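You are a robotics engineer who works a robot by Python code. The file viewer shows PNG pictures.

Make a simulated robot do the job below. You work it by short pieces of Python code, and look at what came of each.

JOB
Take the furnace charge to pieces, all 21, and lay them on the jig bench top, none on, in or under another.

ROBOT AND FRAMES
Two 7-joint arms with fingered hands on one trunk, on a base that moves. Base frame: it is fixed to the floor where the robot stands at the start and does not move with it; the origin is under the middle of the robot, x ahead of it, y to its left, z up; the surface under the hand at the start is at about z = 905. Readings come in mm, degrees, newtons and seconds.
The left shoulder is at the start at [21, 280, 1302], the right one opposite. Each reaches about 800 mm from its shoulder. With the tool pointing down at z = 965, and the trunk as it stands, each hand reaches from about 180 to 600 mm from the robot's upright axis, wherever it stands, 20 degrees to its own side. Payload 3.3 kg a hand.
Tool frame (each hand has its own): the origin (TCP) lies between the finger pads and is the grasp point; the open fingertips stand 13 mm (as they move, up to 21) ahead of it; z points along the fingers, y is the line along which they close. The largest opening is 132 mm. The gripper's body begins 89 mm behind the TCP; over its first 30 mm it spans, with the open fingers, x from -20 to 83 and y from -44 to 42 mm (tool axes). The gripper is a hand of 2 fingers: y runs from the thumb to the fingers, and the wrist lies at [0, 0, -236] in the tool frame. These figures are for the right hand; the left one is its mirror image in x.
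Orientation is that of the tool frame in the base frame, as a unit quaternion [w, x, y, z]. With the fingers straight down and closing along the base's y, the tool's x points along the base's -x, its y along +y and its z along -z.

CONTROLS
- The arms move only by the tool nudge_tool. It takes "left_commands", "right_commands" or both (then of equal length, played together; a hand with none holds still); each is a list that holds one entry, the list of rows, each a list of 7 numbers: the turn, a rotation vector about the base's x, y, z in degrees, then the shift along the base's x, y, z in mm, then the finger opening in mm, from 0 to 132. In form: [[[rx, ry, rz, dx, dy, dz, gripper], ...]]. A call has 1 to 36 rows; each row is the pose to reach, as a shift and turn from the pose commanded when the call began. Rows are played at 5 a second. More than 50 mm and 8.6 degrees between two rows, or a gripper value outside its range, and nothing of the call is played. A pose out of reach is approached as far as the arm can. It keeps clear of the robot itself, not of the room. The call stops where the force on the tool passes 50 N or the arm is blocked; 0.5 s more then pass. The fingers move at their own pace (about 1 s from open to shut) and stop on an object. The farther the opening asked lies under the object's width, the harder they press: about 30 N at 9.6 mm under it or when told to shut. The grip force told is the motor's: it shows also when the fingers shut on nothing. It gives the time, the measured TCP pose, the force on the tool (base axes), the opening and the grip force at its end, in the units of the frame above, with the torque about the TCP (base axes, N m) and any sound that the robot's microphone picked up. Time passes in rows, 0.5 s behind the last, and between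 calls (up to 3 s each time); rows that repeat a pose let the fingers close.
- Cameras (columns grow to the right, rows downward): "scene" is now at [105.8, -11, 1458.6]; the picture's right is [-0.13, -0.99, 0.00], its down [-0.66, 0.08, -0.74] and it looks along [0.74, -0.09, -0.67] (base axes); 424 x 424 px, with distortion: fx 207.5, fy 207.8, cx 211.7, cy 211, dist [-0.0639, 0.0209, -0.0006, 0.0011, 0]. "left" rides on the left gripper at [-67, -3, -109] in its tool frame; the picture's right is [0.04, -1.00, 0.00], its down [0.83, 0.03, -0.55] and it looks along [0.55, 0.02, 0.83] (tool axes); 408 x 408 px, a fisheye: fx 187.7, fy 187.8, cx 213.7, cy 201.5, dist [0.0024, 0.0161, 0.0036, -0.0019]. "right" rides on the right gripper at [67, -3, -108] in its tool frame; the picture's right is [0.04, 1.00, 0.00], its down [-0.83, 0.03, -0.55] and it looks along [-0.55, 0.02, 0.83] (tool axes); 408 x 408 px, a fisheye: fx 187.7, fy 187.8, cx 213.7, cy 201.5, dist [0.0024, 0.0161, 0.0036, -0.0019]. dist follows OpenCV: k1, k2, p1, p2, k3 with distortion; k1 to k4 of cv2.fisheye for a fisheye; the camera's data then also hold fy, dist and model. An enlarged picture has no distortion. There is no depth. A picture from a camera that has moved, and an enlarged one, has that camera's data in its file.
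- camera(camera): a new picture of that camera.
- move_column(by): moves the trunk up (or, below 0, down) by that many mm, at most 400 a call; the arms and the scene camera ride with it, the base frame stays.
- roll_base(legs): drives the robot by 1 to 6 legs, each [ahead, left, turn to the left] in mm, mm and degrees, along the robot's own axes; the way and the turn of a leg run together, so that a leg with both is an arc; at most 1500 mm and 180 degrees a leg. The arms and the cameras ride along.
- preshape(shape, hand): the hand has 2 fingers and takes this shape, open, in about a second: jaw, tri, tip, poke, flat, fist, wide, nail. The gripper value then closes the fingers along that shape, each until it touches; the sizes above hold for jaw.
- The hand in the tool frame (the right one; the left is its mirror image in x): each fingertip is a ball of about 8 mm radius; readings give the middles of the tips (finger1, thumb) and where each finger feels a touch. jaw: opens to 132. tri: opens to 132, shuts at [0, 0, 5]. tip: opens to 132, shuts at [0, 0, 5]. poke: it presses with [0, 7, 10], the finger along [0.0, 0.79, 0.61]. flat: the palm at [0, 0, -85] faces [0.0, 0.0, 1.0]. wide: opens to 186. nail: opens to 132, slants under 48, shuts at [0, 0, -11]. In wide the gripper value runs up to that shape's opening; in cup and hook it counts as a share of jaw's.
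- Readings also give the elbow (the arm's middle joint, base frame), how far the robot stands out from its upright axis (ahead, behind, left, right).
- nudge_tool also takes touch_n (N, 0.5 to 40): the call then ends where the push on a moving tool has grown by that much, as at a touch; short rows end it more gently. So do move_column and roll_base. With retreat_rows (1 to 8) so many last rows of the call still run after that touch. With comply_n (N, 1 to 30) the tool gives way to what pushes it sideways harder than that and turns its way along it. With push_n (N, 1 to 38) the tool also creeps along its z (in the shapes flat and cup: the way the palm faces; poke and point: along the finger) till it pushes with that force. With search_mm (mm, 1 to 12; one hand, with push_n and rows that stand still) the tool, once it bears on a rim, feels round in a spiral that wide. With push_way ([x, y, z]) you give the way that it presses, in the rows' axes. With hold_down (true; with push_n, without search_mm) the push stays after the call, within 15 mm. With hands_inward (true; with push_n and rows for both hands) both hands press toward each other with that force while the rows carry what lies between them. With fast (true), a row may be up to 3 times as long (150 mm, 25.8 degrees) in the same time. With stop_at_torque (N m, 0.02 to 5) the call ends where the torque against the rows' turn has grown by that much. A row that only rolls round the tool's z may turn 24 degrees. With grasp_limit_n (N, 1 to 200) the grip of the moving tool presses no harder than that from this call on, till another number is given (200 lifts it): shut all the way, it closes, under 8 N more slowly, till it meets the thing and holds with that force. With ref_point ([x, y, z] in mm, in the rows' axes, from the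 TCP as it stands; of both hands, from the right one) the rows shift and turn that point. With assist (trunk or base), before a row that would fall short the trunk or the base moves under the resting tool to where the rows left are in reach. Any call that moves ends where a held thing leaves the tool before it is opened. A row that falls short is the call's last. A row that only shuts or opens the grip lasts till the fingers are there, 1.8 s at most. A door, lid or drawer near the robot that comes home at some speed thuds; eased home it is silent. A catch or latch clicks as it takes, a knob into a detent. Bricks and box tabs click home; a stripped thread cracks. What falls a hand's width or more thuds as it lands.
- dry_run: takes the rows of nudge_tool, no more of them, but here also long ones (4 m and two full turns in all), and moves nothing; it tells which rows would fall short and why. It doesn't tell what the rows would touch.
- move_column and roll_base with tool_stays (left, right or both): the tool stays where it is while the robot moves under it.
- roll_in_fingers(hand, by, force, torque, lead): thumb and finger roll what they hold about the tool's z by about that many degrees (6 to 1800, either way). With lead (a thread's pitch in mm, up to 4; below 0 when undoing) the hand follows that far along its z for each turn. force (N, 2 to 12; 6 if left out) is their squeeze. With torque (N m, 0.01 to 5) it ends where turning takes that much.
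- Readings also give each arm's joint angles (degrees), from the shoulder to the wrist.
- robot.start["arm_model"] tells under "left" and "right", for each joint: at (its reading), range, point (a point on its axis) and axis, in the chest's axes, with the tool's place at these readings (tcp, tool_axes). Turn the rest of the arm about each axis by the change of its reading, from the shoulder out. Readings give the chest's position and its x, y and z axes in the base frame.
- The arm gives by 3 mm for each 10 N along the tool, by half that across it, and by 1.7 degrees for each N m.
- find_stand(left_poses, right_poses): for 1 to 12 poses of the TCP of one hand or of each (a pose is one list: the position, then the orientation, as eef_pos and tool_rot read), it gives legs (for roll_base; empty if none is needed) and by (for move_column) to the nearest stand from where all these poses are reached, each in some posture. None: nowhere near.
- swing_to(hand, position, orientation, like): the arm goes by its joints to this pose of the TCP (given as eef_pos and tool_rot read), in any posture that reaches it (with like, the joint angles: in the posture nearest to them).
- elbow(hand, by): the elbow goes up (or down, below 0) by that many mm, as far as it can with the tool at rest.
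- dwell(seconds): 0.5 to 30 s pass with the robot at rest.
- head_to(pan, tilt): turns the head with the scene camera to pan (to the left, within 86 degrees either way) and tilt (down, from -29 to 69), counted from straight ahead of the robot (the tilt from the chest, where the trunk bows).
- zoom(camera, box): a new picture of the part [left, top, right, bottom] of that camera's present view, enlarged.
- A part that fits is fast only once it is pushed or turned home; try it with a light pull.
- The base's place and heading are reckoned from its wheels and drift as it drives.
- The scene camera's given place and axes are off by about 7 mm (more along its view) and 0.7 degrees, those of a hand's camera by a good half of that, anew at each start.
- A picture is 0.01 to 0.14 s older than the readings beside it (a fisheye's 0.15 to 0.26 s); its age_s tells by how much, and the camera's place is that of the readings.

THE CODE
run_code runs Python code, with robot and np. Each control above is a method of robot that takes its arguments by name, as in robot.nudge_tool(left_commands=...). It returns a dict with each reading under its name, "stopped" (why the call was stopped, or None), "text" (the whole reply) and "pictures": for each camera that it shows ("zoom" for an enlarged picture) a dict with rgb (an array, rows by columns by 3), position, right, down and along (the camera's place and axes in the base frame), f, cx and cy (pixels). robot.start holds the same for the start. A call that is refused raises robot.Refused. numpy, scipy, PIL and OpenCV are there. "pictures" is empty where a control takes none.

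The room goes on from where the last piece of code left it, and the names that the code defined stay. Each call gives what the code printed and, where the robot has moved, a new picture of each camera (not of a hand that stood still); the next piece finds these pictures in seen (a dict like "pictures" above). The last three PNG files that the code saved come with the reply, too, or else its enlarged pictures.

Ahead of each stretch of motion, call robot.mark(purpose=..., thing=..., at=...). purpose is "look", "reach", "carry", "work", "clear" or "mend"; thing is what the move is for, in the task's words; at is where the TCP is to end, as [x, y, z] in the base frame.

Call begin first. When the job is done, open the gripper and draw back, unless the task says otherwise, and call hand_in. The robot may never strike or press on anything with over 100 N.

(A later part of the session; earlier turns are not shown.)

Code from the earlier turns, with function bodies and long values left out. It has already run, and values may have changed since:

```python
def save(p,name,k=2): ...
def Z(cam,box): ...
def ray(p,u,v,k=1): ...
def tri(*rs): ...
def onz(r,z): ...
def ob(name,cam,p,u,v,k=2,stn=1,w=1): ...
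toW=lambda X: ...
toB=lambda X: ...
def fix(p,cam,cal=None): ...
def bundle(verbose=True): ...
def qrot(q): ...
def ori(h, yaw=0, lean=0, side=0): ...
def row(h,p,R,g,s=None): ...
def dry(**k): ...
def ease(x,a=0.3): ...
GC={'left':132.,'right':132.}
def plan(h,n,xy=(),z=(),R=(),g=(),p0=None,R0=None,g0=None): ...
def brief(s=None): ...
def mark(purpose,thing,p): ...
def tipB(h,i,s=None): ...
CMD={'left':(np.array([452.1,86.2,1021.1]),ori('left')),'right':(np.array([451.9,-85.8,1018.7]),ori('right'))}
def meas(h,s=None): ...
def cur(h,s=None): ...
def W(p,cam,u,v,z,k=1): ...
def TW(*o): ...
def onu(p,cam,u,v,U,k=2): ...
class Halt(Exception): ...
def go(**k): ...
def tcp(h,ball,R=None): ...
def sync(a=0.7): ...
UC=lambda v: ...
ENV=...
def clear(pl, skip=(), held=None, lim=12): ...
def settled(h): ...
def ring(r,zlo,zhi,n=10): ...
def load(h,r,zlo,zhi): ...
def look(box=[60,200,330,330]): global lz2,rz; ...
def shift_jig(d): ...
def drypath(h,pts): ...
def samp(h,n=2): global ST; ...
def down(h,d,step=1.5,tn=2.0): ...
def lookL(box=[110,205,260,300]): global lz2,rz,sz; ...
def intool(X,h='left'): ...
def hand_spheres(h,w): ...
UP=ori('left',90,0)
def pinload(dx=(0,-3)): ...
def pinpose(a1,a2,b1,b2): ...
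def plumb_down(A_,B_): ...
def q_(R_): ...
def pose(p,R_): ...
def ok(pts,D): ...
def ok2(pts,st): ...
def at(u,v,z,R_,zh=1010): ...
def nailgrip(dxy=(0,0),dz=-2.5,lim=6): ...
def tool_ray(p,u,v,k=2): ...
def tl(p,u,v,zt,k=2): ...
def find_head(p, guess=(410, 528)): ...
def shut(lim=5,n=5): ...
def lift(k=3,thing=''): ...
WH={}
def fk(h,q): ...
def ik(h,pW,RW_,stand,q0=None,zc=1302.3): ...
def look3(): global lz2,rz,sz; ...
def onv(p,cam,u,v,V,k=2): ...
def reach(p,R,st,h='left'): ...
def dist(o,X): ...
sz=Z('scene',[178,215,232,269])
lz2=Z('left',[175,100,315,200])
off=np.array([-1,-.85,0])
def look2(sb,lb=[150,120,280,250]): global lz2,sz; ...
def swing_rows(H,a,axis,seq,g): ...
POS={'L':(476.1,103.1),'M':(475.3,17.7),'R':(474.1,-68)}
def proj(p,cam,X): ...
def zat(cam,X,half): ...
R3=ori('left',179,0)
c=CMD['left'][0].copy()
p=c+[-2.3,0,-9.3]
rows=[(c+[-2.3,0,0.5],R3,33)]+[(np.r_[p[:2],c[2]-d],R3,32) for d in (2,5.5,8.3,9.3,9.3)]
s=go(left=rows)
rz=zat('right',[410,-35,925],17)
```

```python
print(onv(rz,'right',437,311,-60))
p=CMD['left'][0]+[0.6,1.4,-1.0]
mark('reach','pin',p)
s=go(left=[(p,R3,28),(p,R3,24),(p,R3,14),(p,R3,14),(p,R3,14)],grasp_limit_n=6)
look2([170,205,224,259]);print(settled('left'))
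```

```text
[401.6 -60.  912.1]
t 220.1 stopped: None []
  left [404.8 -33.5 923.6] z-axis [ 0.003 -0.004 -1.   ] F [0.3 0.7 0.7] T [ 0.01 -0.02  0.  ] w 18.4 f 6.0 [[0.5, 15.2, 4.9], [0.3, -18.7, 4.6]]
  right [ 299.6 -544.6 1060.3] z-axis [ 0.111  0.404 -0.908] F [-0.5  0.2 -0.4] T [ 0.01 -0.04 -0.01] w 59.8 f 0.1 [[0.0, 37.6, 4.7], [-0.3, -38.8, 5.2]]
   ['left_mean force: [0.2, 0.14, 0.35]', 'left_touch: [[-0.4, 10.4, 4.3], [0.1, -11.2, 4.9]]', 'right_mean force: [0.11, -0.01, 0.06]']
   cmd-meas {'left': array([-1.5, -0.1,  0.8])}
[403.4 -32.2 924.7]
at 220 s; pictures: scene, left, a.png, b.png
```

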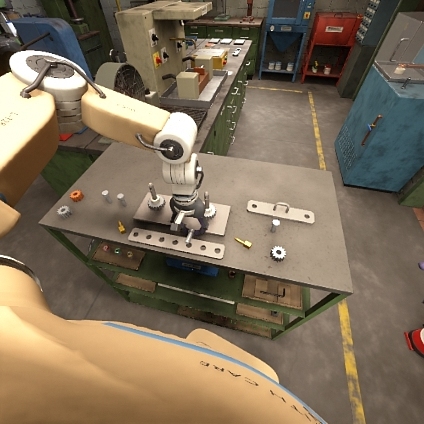

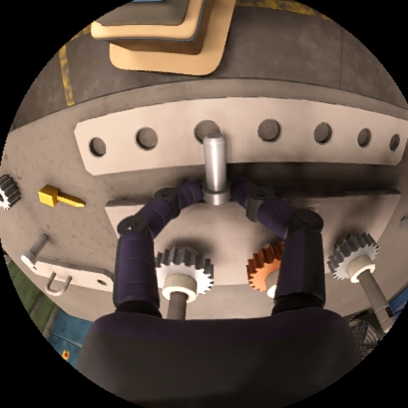

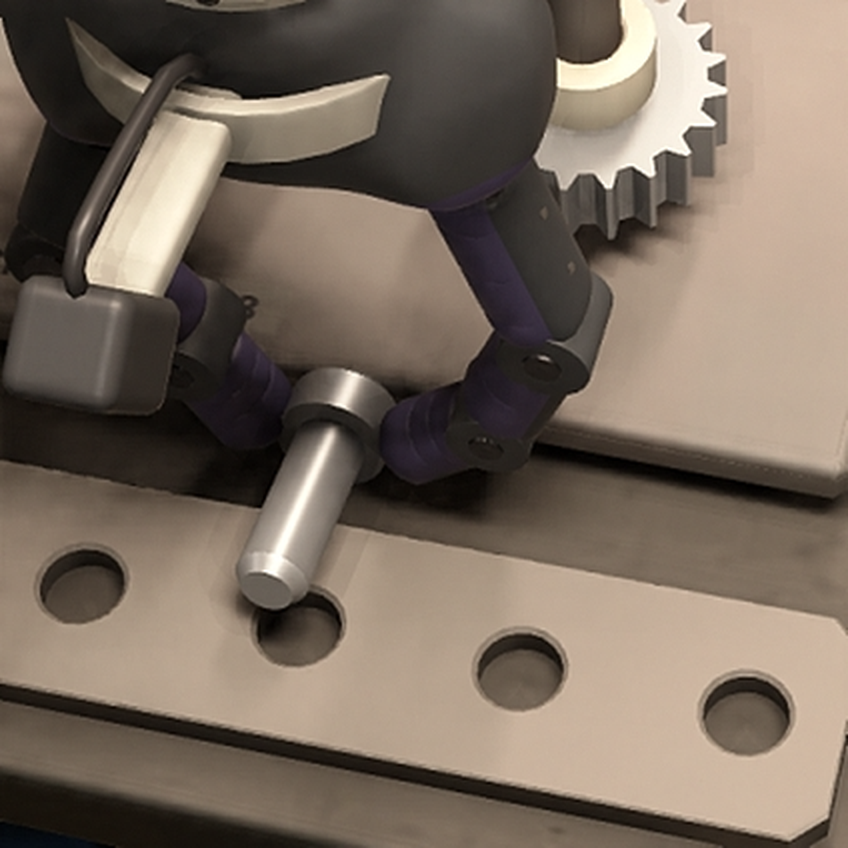

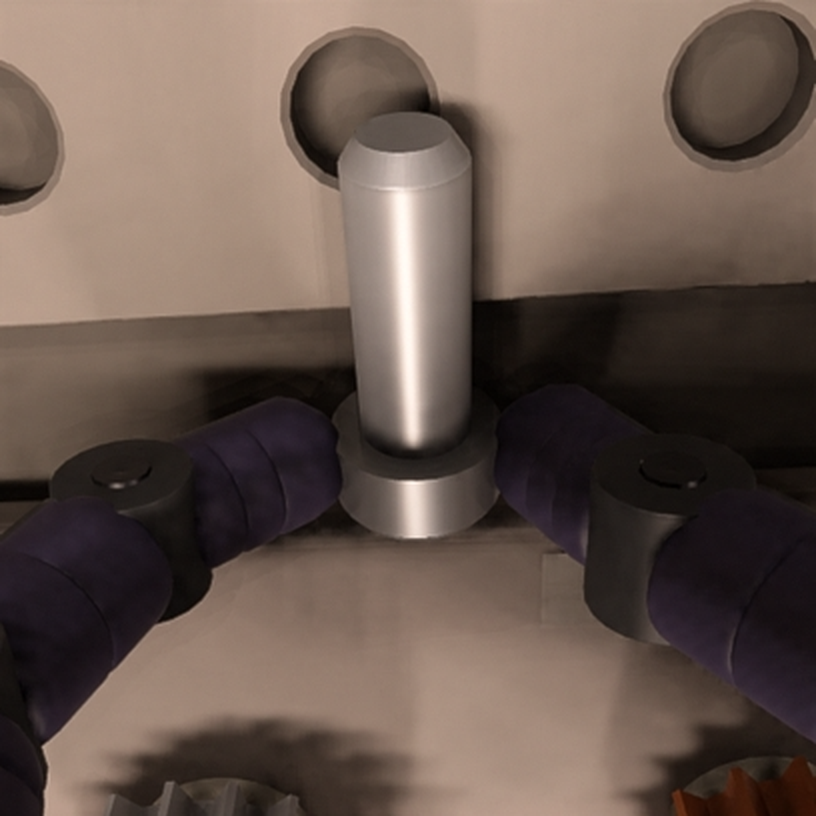

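```python
for k in ('P3h','P3s'): ENV.pop(k,None)
p=np.array([478,-195,964.])
rl=plan('left',13,xy=[(4.5,13,p[:2])],z=[(0,7,975),(9,13,p[2])])
clear({'left':rl},lim=20)
print(drypath('left',[(p,R3),(p-[0,0,43],R3)]))
mark('carry','pin',p)
s=go(left=rl)
look2([220,175,290,245]);print(settled('left'))
```

```text
{('left', 'bench'): (6.4, 1), ('left', 'base'): (4.7, 1), ('left', 'postR'): (11.6, 9), ('left', 'GR'): (15.3, 9), ('left', 'SR'): (18.5, 9), ('left', 'tray'): (8.9, 1), ('hands', ''): (326.0, 13)}
every row is in reach
t 223.1 stopped: None []
  left [ 479.2 -195.3  964.4] z-axis [ 0.001 -0.004 -1.   ] F [-0.5  0.3 -1. ] T [-0.04 -0.03 -0.02] w 18.3 f 6.3 [[0.5, 15.2, 4.9], [0.3, -18.7, 4.6]]
  right [ 299.7 -543.9 1061.3] z-axis [ 0.11   0.407 -0.907] F [-0.4 -0.2  0.8] T [-0.02  0.    0.01] w 59.8 f 0.1 [[0.0, 37.6, 4.7], [-0.3, -38.8, 5.2]]
   ['left_touch: [[0.0, 9.3, 5.4], [0.2, -12.6, 5.7]]']
   cmd-meas {'left': array([-1.2,  0.3, -0.4])}
[ 477.7 -193.8  964.6]
at 223 s; pictures: scene, left, a.png, b.png
```

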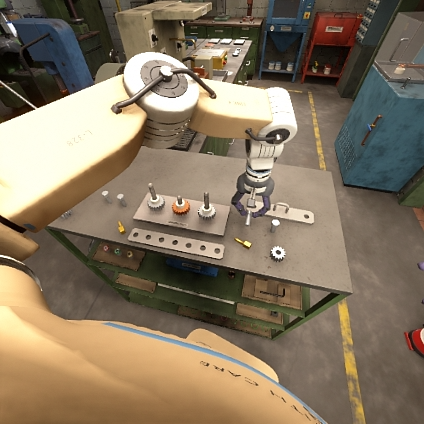

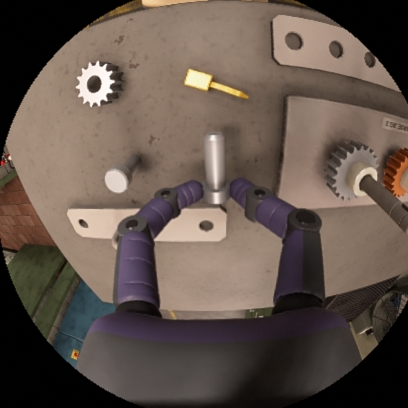

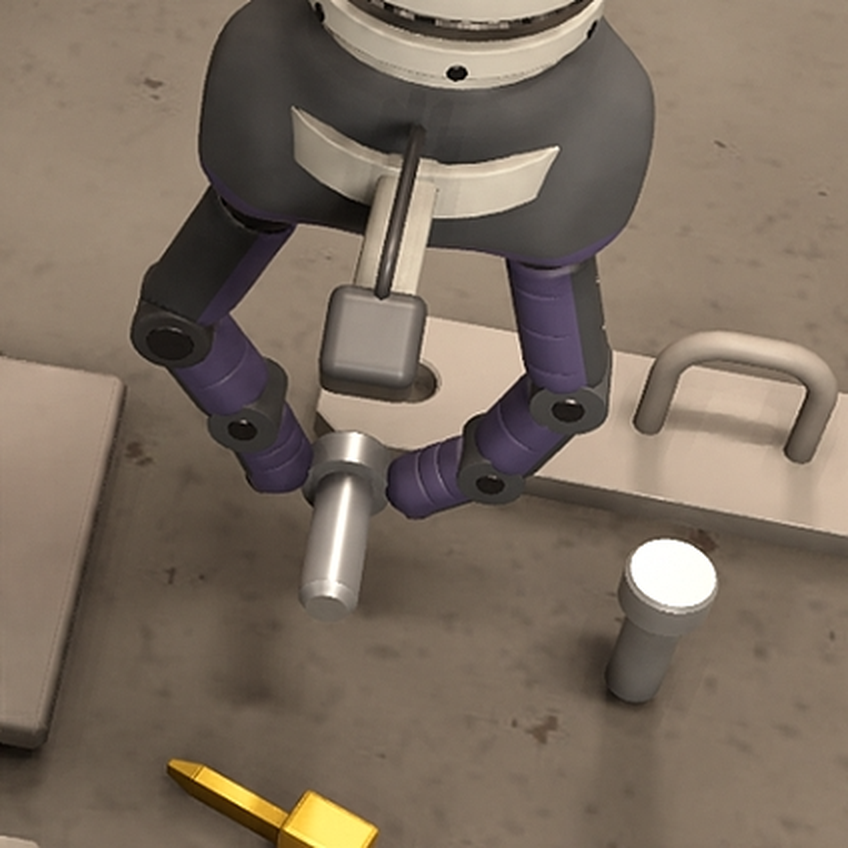

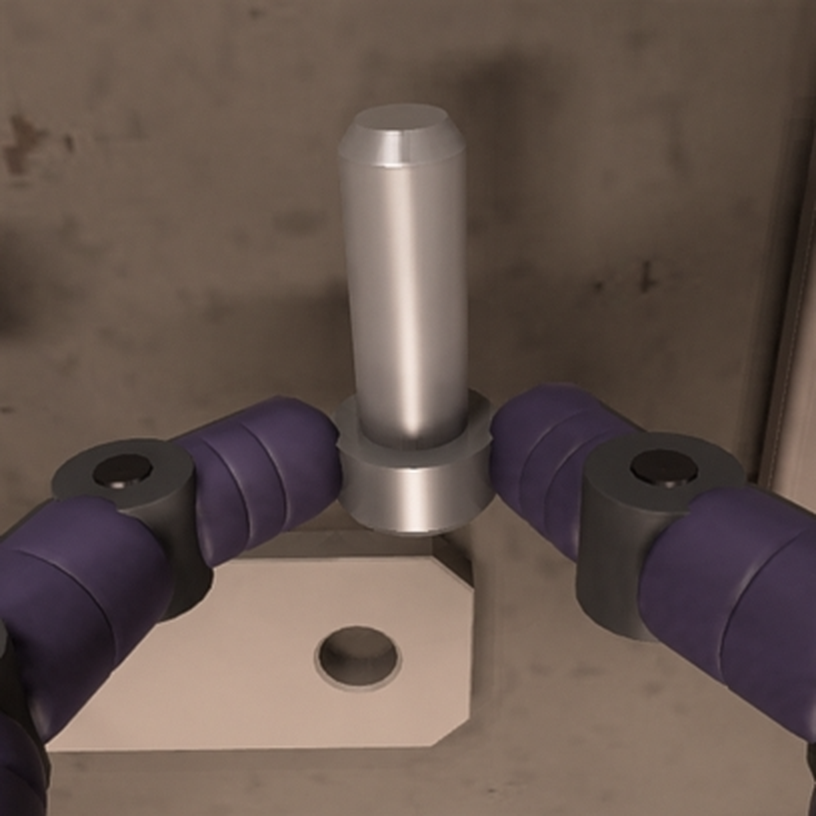

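```python
R6=ori('left',179,6);p=np.array([480,-191,924.6])
rl=plan('left',6,xy=[(0,3,p[:2])],z=[(0,5,p[2]+2)],R=[(0,3,R6)])
rl=rl[:5]+[(p+[0,0,d],R6,14) for d in (1,0,-1,-2,-3)]
clear({'left':[(a_,b_,34) for a_,b_,_ in rl]},lim=20)
mark('carry','pin',p)
s=go(left=rl[:5])
s=go(left=rl[5:],touch_n=1.5)
look2([220,190,280,250]);print(settled('left'))
```

```text
{('left', 'bench'): (2.8, 10), ('left', 'P4'): (14.3, 10), ('hands', ''): (321.7, 1)}
t 224.5 stopped: None []
  left [ 480.6 -193.6  926.8] z-axis [ 0.099 -0.001 -0.995] F [ 0.1  0.7 -0.9] T [-0.03 -0.03  0.  ] w 18.3 f 5.6 [[0.5, 15.2, 4.9], [0.3, -18.7, 4.6]]
  right [ 299.8 -544.  1061.2] z-axis [ 0.11   0.407 -0.907] F [0.6 0.5 0.3] T [0.01 0.   0.01] w 59.8 f 0.1 [[0.0, 37.6, 4.7], [-0.3, -38.8, 5.2]]
   ['left_touch: [[0.0, 9.7, 4.9], [-0.6, -12.7, 6.0]]']
   cmd-meas {'left': array([-0.6,  2.6, -0.2])}
t 226.1 stopped: stopped in row 5 (left hand): the force on the tool changed by as much as was asked; the commanded pose now lies on the row's line, as far along as the tool got []
  left [ 480.8 -193.2  923.4] z-axis [ 0.099 -0.001 -0.995] F [0.1 0.  0.1] T [ 0.01 -0.03  0.06] w 18.3 f 6.3 [[0.5, 15.2, 4.9], [0.3, -18.7, 4.6]]
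  right [ 299.8 -544.1 1061.1] z-axis [ 0.11   0.407 -0.907] F [0.1 0.  0. ] T [-0.04  0.02  0.02] w 59.8 f 0.1 [[0.0, 37.6, 4.7], [-0.3, -38.8, 5.2]]
   ['left_touch: [[-0.3, 10.2, 5.5], [-0.8, -11.8, 5.9]]']
   cmd-meas {'left': array([0., 0., 0.])}
[ 479.8 -191.5  924.7]
at 226 s; pictures: scene, left, a.png, b.png
```

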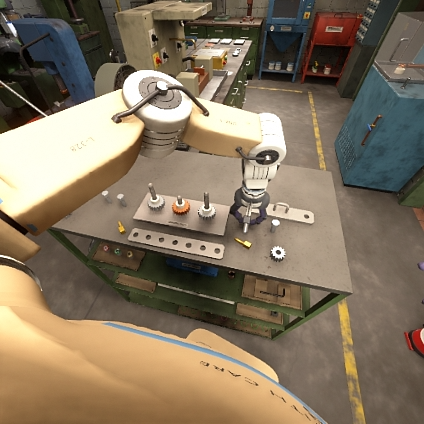

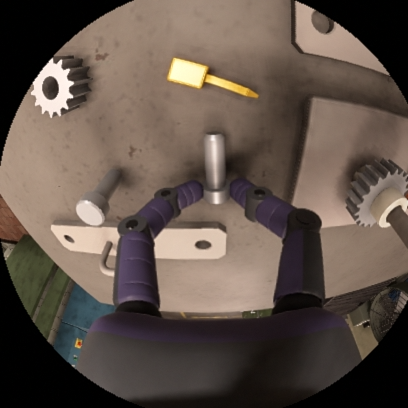

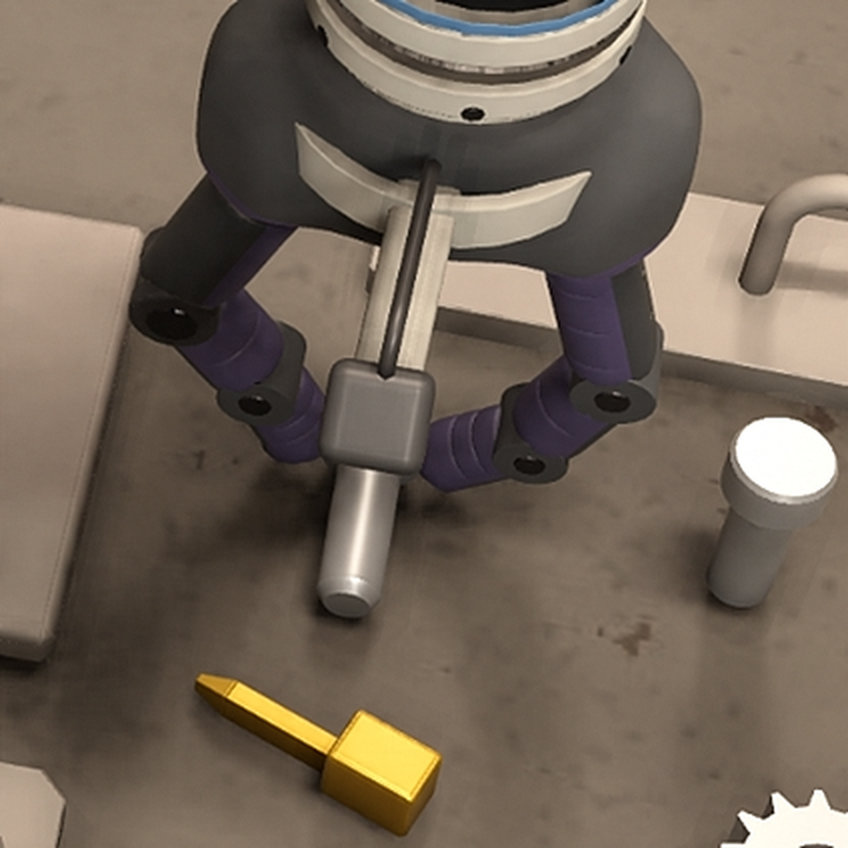

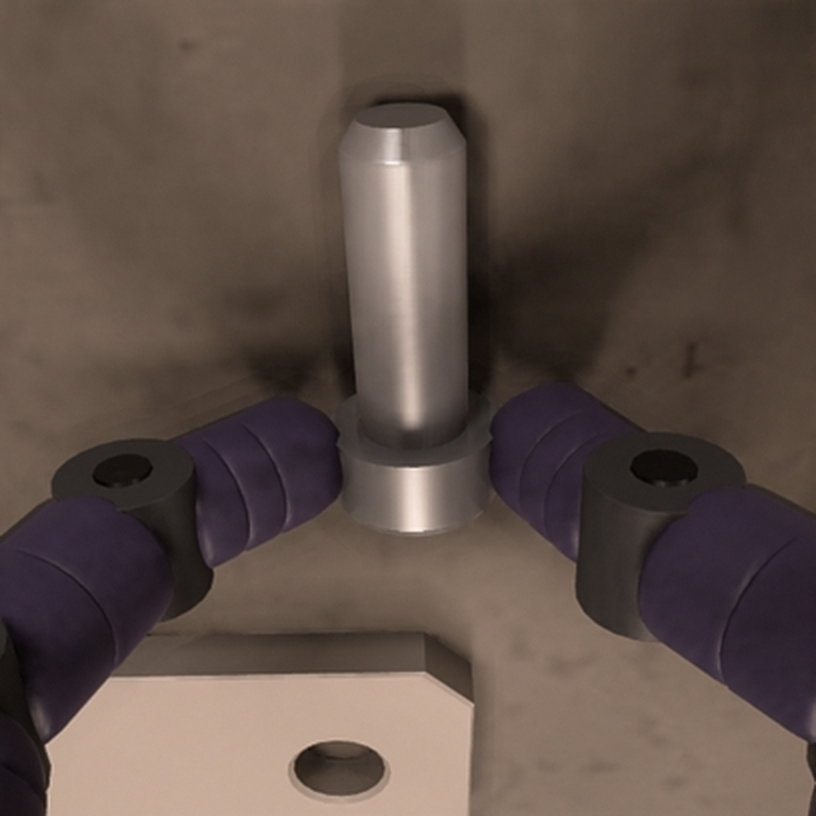

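```python
ENV['base']=('b',np.array([473.5,18,913.7]),[60,150,8.6])
for k,(u,v) in POS.items():
    ENV['post'+k]=('c',u,v,7.5,917,993 if k=='M' else 1027);ENV['G'+k]=('c',u,v,30,935,952.8);ENV['S'+k]=('c',u,v,14.7,952.8,965.5);ENV['s'+k]=('c',u,v,14.7,922,935)
ENV['P3']=('y',[485,-191.5,916.5],[438,-191,914],11)
st=(-22,-190,-15)
vs=(-200,-150,-110,-70,-30,10,50,90,130,170,210,250,290,330)
print(vs)
for nm,R in [('up90',UP),('up130',ori('left',130,0)),('l22y90',ori('left',90,22)),('l22y125',ori('left',125,22))]:
    for u in (590,575,380):
        print(nm,u,[reach((u,v,921),R,st) for v in vs])
```

```text
(-200, -150, -110, -70, -30, 10, 50, 90, 130, 170, 210, 250, 290, 330)
up90 590 [-50, -35, -25, -16, -10, -5, -3, -2, -4, -8, -14, -21, -31, -42]
up90 575 [-41, -25, -15, -6, 0, 8, 12, 13, 10, 3, -4, -11, -21, -32]
up90 380 [24, 25, 25, 24, 23, 22, 21, 19, 18, 17, 16, 15, 15, 15]
up130 590 [-50, -35, -25, -16, -10, -5, -3, -2, -4, -8, -14, -21, -31, -42]
up130 575 [-41, -25, -15, -6, 0, 8, 12, 13, 10, 3, -4, -11, -21, -32]
up130 380 [18, 25, 25, 24, 23, 22, 21, 19, 18, 17, 16, 15, 15, 15]
l22y90 590 [-12, -1, 8, 13, 15, 13, 9, 3, -2, -11, -21, -33, -48, -63]
l22y90 575 [-1, 14, 23, 28, 29, 28, 22, 15, 6, 0, -11, -23, -38, -54]
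l22y90 380 [30, 30, 30, 32, 31, 30, 30, 30, 30, 29, 27, 24, 21, 19]
l22y125 590 [27, 36, 37, 36, 36, 37, 37, 35, 34, 31, 27, 10, -9, -25]
l22y125 575 [32, 35, 34, 34, 35, 36, 36, 37, 35, 32, 30, 22, 5, -16]
l22y125 380 [15, 24, 25, 21, 20, 19, 20, 22, 26, 30, 30, 30, 30, 30]
at 226 s; pictures: none, as the robot has not moved
```

```python
c=CMD['left'][0].copy()
mark('clear','pin',c+[0,0,12])
go(left=[(c,R6,g) for g in (18,21,24,27,30)]+[(c+[0,0,3],R6,32),(c+[0,0,13],R6,33)])
U130=ori('left',130,0)
p=np.array([474.1,-68,971.])
rl=plan('left',11,xy=[(1,9,p[:2])],z=[(0,4,990),(7.5,11,p[2])],R=[(0,7,U130)],g=[(2,6,46)])
clear({'left':rl},lim=15)
mark('reach','spacer',p)
go(left=rl)
rz=zat('right',[474,-68,960],17);save(rz,'c.png',2)
look2([180,180,234,234]);print(settled('left'))
```

```text
t 228.5 stopped: None []
  left [ 480.6 -193.   936.1] z-axis [ 0.11  -0.006 -0.994] F [0.3 0.2 0.7] T [-0.   -0.02  0.02] w 32.4 f 0.1 [[-0.5, 25.4, 4.3], [0.7, -25.5, 5.5]]
  right [ 299.8 -544.1 1061.2] z-axis [ 0.11   0.407 -0.907] F [0.4 0.2 0. ] T [-0.04 -0.01  0.01] w 59.8 f 0.0 [[0.0, 37.6, 4.7], [-0.3, -38.8, 5.2]]
   cmd-meas {'left': array([ 0.2, -0.2,  0.3])}
{('left', 'postR'): (8.8, 7), ('left', 'GR'): (4.7, 11), ('left', 'SR'): (7.8, 11), ('left', 'P3'): (9.3, 1), ('hands', ''): (323.2, 2)}
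t 231.1 stopped: None []
  left [473.5 -67.8 971.1] z-axis [ 0.003 -0.009 -1.   ] F [-0.2 -0.3  0.3] T [-0.01 -0.04 -0.01] w 44.8 f 0.1 [[-0.4, 31.5, 4.8], [-0.4, -31.9, 5.5]]
  right [ 299.7 -543.7 1061.2] z-axis [ 0.11   0.407 -0.907] F [-0.2  0.3 -0.3] T [-0.01 -0.   -0.03] w 59.8 f 0.0 [[0.0, 37.6, 4.7], [-0.3, -38.8, 5.2]]
   cmd-meas {'left': array([ 0.6, -0.2, -0.1])}
[475.  -65.8 971. ]
at 231 s; pictures: scene, left, c.png, a.png, b.png
```

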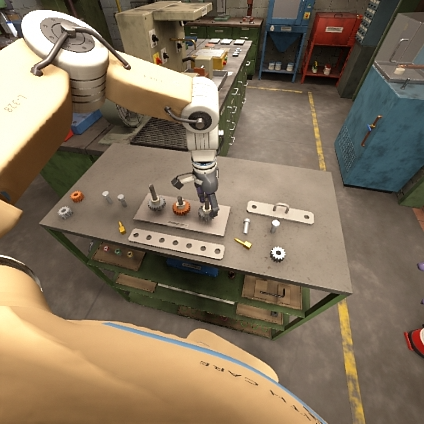

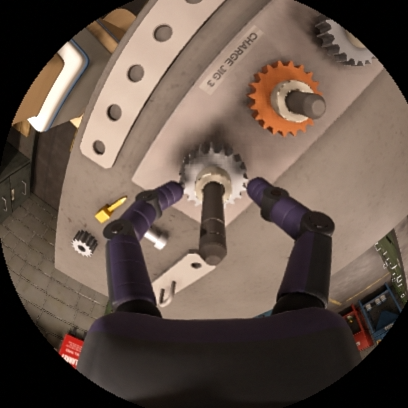

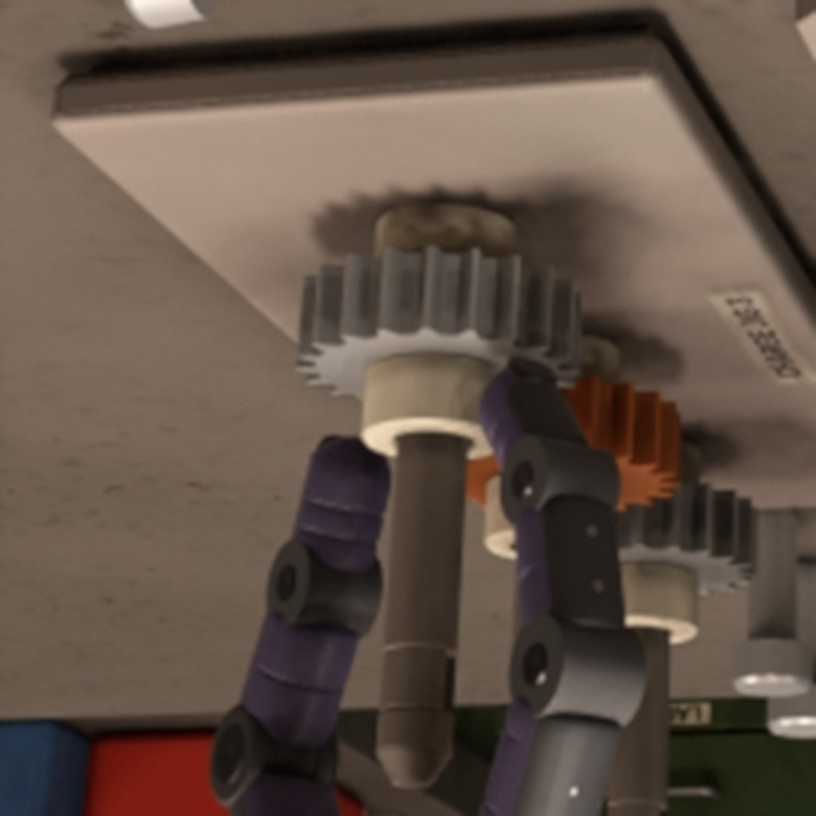

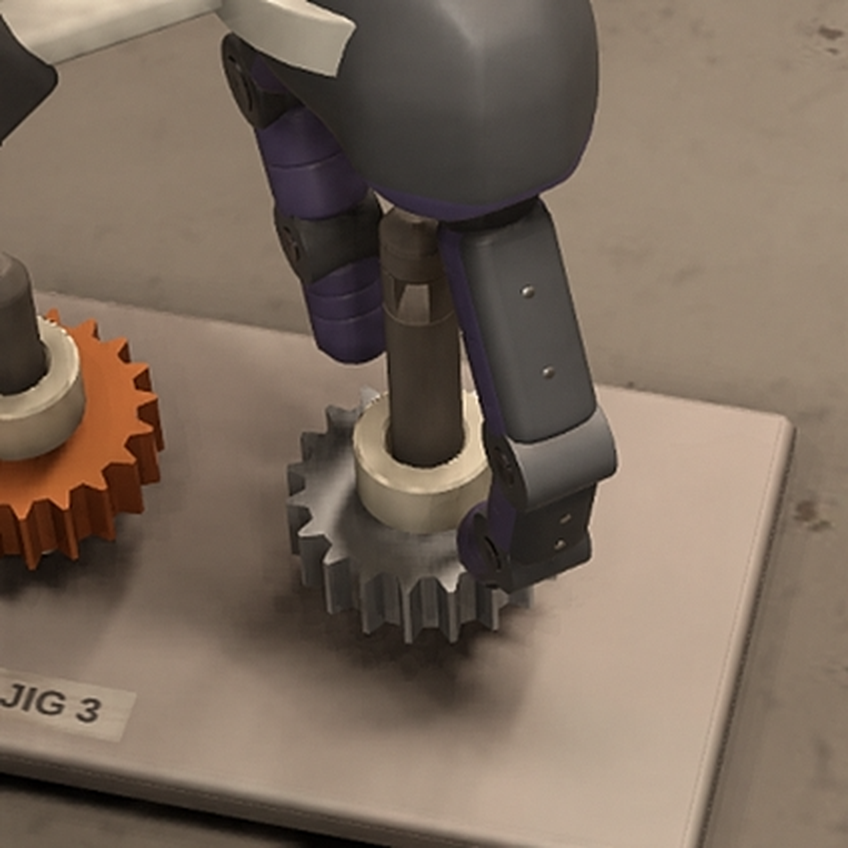

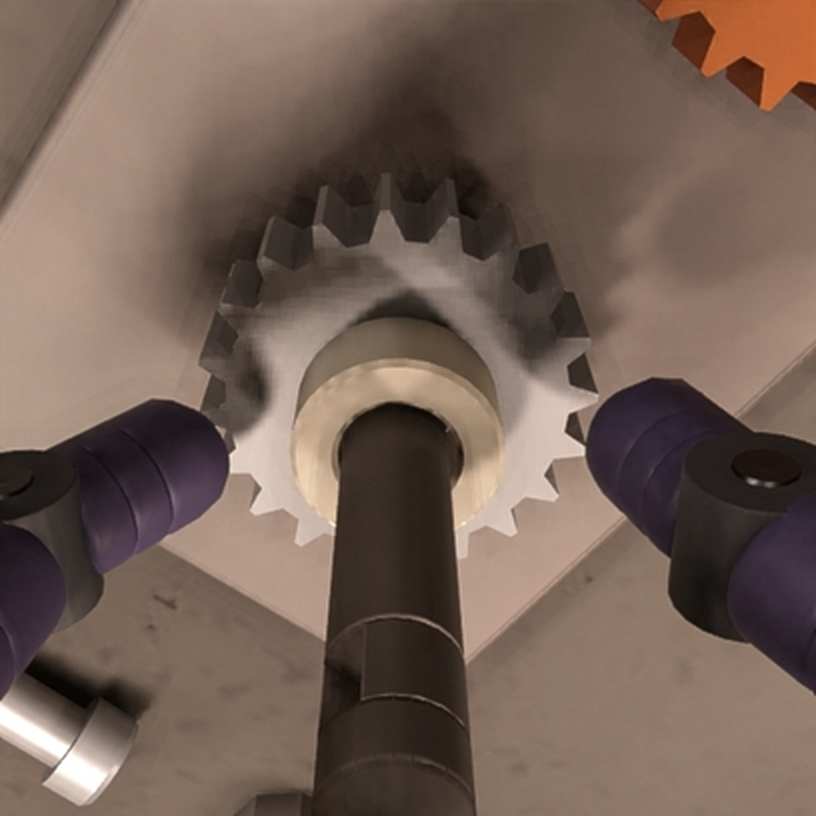

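```python
sl=settled('left');ey=U130.apply([0,1,0]);ex=U130.apply([1,0,0]);print(ey,ex)
cen=np.array([474.1,-68])
for nm,q,V in [('f1 nail',(530,359),-68+33.8*ey[1]),('thumb tip',(345,437),-68-32*ey[1]),('gear top',(437,329),-97),('us bot',(428,353),-82.3),('us top',(425,417),-82.3),('gear bot',(437,247),-97),('ls bot',(445,200),-82.3),('post top',(414,781),-68),('base top',(350,100),-127),('base bot',(350,42),-131)]:
    print(nm,onv(rz,'right',*q,V))
print('spacer',tl(lz2,398,450,sl[2]-965.5)-off, np.linalg.norm(tl(lz2,290,450,5.5)-tl(lz2,506,450,5.5)))
print(W(lz2,'left',398,450,965.5,2),W(sz,'scene',426,440,965.5,2))
```

```text
[-0.8 -0.6  0. ] [ 0.6 -0.8  0. ]
f1 nail [447.3 -89.7 958.2]
thumb tip [498.6 -47.4 958.9]
gear top [463.6 -97.  953.6]
us bot [470.1 -82.3 953.5]
us top [470.  -82.3 965.9]
gear bot [464.5 -97.  937.7]
ls bot [468.4 -82.3 923.1]
post top [ 473.   -68.  1028.7]
base top [ 473.1 -127.   918.7]
base bot [ 472.5 -131.   908.8]
spacer [-0.6  1.4  5.5] 27.324610606646218
[473.5 -64.9 965.5] [471.9 -67.8 965.5]
at 231 s; pictures: none, as the robot has not moved
```

```python
p=CMD['left'][0]+1.2*ey-0.3*ex+[0,0,-4.5]
mark('reach','spacer',p)
s=go(left=[(p+[0,0,1],U130,40),(p,U130,35),(p,U130,22),(p,U130,22),(p,U130,22)],grasp_limit_n=3)
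rz=zat('right',[474,-68,960],17);save(rz,'c.png',2)
look2([180,180,234,234]);print(settled('left'))
```

```text
t 232.7 stopped: None []
  left [471.5 -67.4 965.9] z-axis [ 0.003 -0.009 -1.   ] F [ 0.  -0.4 -0.4] T [ 0.02 -0.01 -0.01] w 24.5 f 2.8 [[0.2, 20.1, 5.5], [0.4, -20.7, 5.1]]
  right [ 299.8 -543.6 1061.3] z-axis [ 0.11   0.407 -0.907] F [ 1.  -0.1 -0.1] T [-0.02  0.01  0.01] w 59.8 f 0.1 [[0.0, 37.6, 4.7], [-0.3, -38.8, 5.2]]
   ['left_mean force: [-0.18, 0.13, -0.05]', 'left_touch: [[1.1, 13.9, 5.3], [-1.1, -14.6, 5.0]]', 'right_mean force: [-0.17, 0.06, -0.08]']
   cmd-meas {'left': array([ 1.5, -1.1,  0.6])}
[471.5 -65.7 967.3]
at 233 s; pictures: scene, left, c.png, a.png, b.png
```

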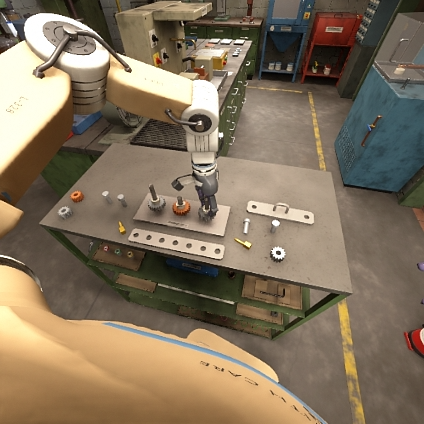

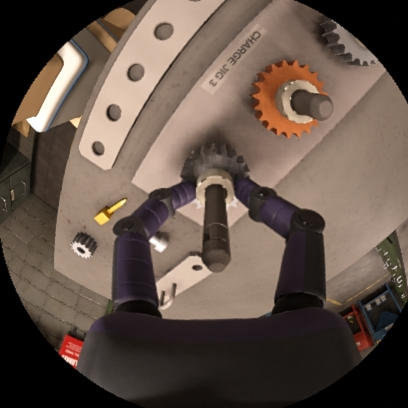

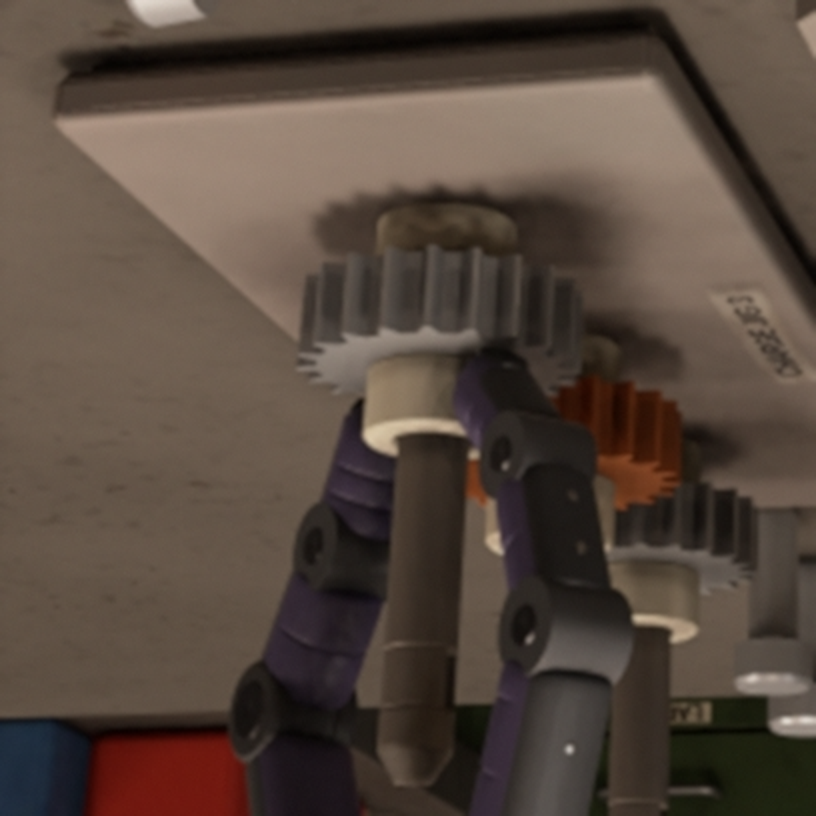

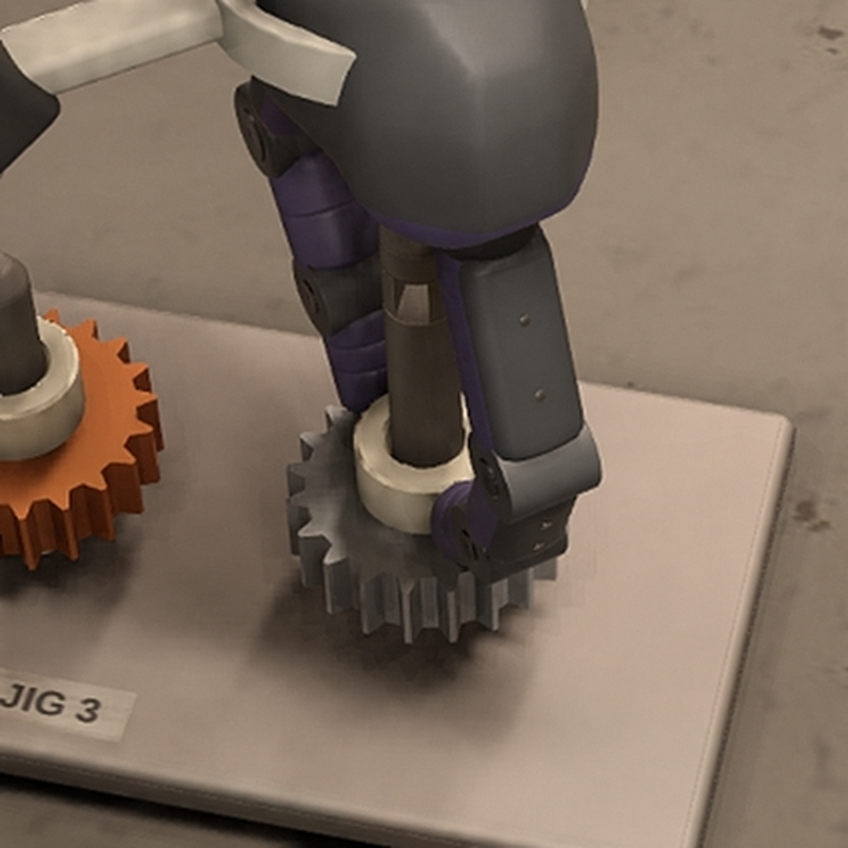

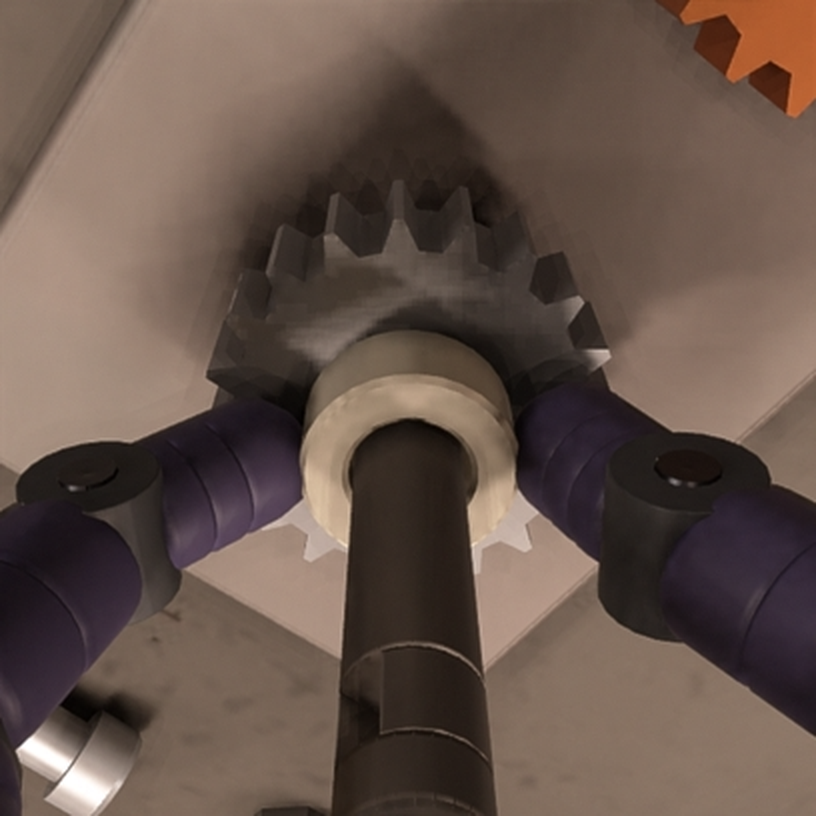

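```python
c=CMD['left'][0].copy()
rl=plan('left',9,z=[(0,9,c[2]+82)])
mark('carry','spacer',rl[-1][0])
s=go(left=rl)
look2([175,150,245,220]);print(settled('left'))
```

```text
t 234.8 stopped: None []
  left [ 472.4  -66.8 1049.2] z-axis [ 0.005 -0.01  -1.   ] F [ 0.2  0.5 -0.3] T [0.04 0.02 0.01] w 24.7 f 2.9 [[0.2, 20.1, 5.5], [0.4, -20.7, 5.1]]
  right [ 299.8 -543.6 1061.2] z-axis [ 0.11   0.407 -0.907] F [-0.3 -0.1 -0.4] T [ 0.05  0.01 -0.04] w 59.8 f 0.1 [[0.0, 37.6, 4.7], [-0.3, -38.8, 5.2]]
   ['left_touch: [[0.8, 12.9, 5.6], [-1.1, -14.0, 5.4]]']
   cmd-meas {'left': array([ 0.6, -1.7, -0.7])}
[ 473.1  -65.6 1048.9]
at 235 s; pictures: scene, left, a.png, b.png
```

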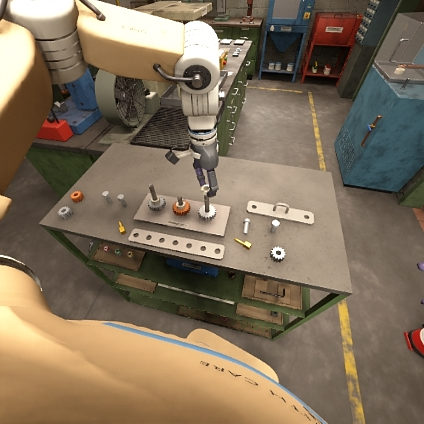

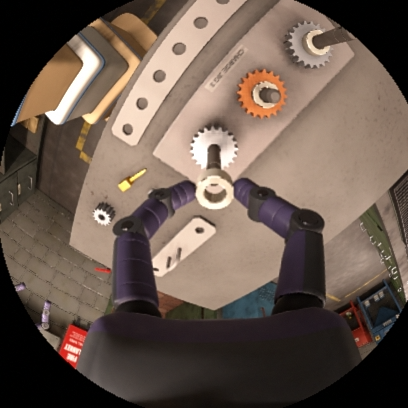

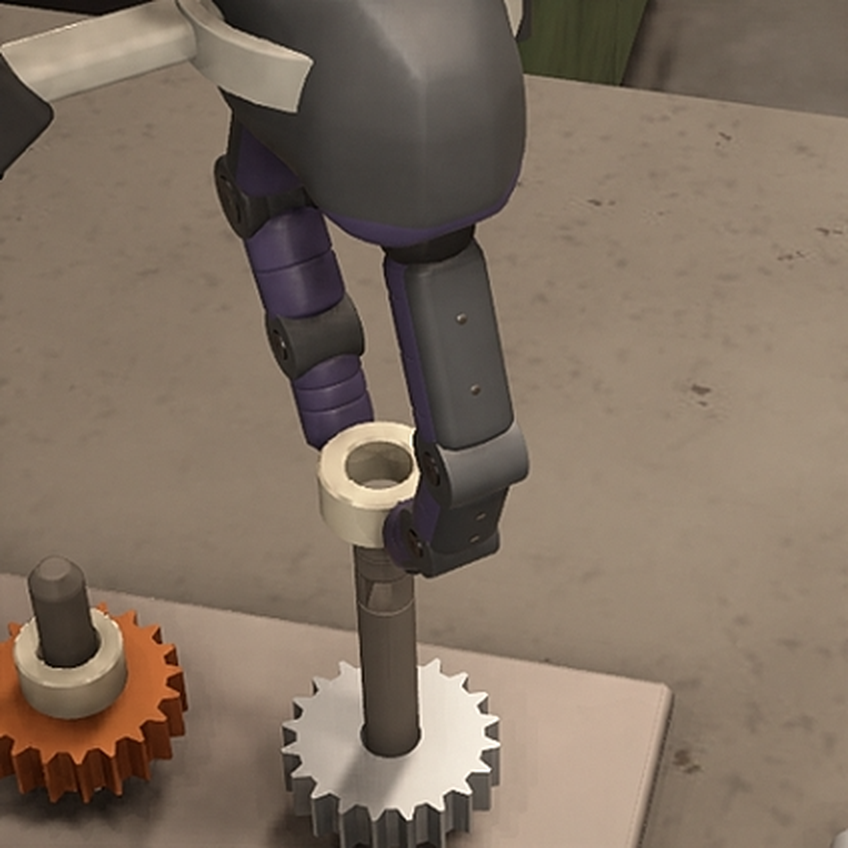

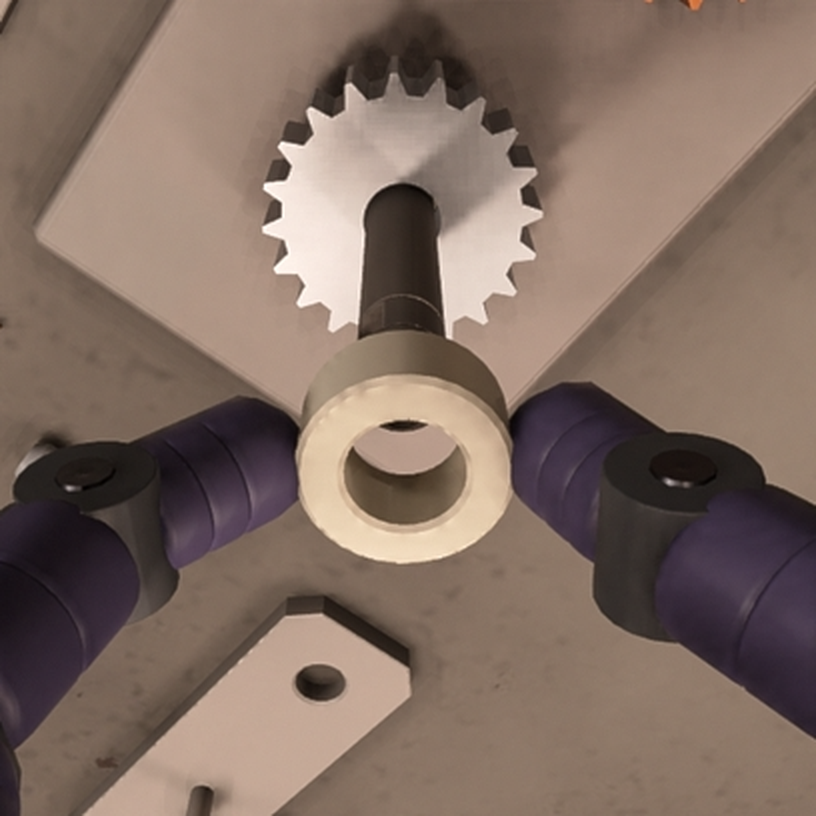

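```python
ENV.pop('SR',None)
dest=np.array([570,18.]);zend=919.6
rl=plan('left',11,xy=[(0,7,dest)],z=[(2,9.5,zend+5),(8.5,11,zend)])
WH['left']=28
clear({'left':rl},held={'left':load('left',14.7,-9.8,2.8)},lim=12)
mark('carry','spacer',rl[-1][0])
go(left=rl)
c=CMD['left'][0].copy();R=CMD['left'][1]
ENV['oSR']=('c',*dest,14.7,905,918.3)
p=np.array([474.2,17.2,971.])
rl=[(c,R,32),(c,R,39)]+plan('left',11,xy=[(2.5,8.5,p[:2])],z=[(0,5,1012),(7.5,11,p[2])],g=[(0,3,45)],g0=39)
clear({'left':rl},lim=9)
mark('clear','spacer',c+[0,0,40]);go(left=rl[:5],check=False) if False else None
go(left=rl,only_check=True)
```

```text
{('left', 'bench'): (0.8, 11), ('left', 'base'): (3.8, 11), ('left', 'postR'): (6.7, 3), ('left-load', 'bench'): (-0.2, 11), ('left-load', 'postR'): (7.0, 1), ('hands', ''): (446.0, 1)}
t 238.1 stopped: None []
  left [570.4  20.5 921. ] z-axis [ 0.003 -0.009 -1.   ] F [-0.4  0.1 -0.4] T [-0.    0.01 -0.02] w 24.7 f 2.9 [[0.2, 20.1, 5.5], [0.4, -20.7, 5.1]]
  right [ 299.9 -543.4 1061.3] z-axis [ 0.11   0.407 -0.907] F [0.5 0.6 0.3] T [ 0.   -0.01  0.  ] w 59.8 f 0.0 [[0.0, 37.6, 4.7], [-0.3, -38.8, 5.2]]
   ['left_touch: [[1.3, 13.6, 4.5], [-0.7, -14.5, 4.6]]']
   cmd-meas {'left': array([-0.4, -2.5, -1.4])}
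{('left', 'bench'): (0.8, 1), ('left', 'base'): (1.8, 2), ('left', 'GM'): (4.7, 13), ('left', 'SM'): (6.1, 13), ('left', 'oSR'): (-2.5, 1), ('hands', ''): (523.6, 11)}
left max step 27.31720536831476 0.0
['every row is in reach', 'left fingertips at the last pose, as now bent (base frame): [[601.0, 85.0, 965.0], [639.0, 101.0, 965.0]]']
at 238 s; pictures: scene, left
```

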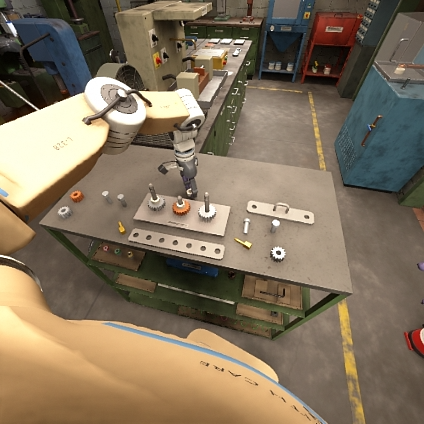

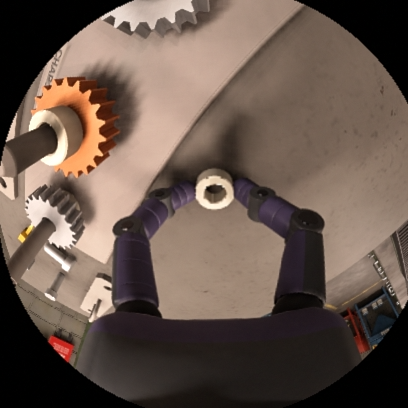

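```python
def release(thing,gs,dz=0.0,rise=30,gend=None):
    c=CMD['left'][0]-[0,0,dz];R=CMD['left'][1];gend=gend or gs[-1]
    rows=([(c,R,GC['left'])] if dz else [])+[(c,R,g) for g in gs]+[(c+[0,0,rise*f],R,gend) for f in (0.12,0.5,1)]
    mark('clear',thing,rows[-1][0]);return go(left=rows)
release('spacer',(30,37),dz=1.0,gend=40)
p=np.array([474.2,17.2,971.])
rl=plan('left',9,xy=[(0.8,6.5,p[:2])],z=[(0,3,1008),(5.5,9,p[2])],g=[(0,3,45)])
clear({'left':rl},lim=9)
mark('reach','spacer',p)
go(left=rl)
rz=zat('right',[475,18,960],17);save(rz,'c.png',2)
look2([155,165,220,230]);print(settled('left'))
```

```text
t 240.5 stopped: None []
  left [570.   16.9 948.6] z-axis [ 0.003 -0.009 -1.   ] F [-0.5 -0.4  0.5] T [ 0.02 -0.    0.01] w 38.8 f 0.1 [[0.2, 28.8, 5.4], [0.1, -28.3, 4.4]]
  right [ 300.  -543.6 1061.3] z-axis [ 0.11   0.407 -0.907] F [ 0.2 -0.   0.2] T [-0.01  0.01  0.  ] w 59.8 f 0.1 [[0.0, 37.6, 4.7], [-0.3, -38.8, 5.2]]
   cmd-meas {'left': array([0. , 1.1, 0. ])}
{('left', 'postM'): (7.4, 5), ('left', 'GM'): (4.7, 9), ('left', 'SM'): (6.1, 9), ('hands', ''): (523.7, 7)}
t 243.4 stopped: None []
  left [474.5  18.9 970.5] z-axis [ 0.001 -0.011 -1.   ] F [-0.2  0.2  0.2] T [-0.01 -0.01 -0.01] w 43.4 f 0.0 [[-0.2, 30.6, 4.9], [0.4, -31.1, 5.1]]
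  right [ 300.  -543.3 1061.3] z-axis [ 0.11   0.407 -0.907] F [-0.4  0.6  0.6] T [ 0.01 -0.01 -0.04] w 59.8 f 0.0 [[0.0, 37.6, 4.7], [-0.3, -38.8, 5.2]]
   cmd-meas {'left': array([-0.3, -1.7,  0.5])}
[474.5  20.9 970.2]
at 243 s; pictures: scene, left, c.png, a.png, b.png
```

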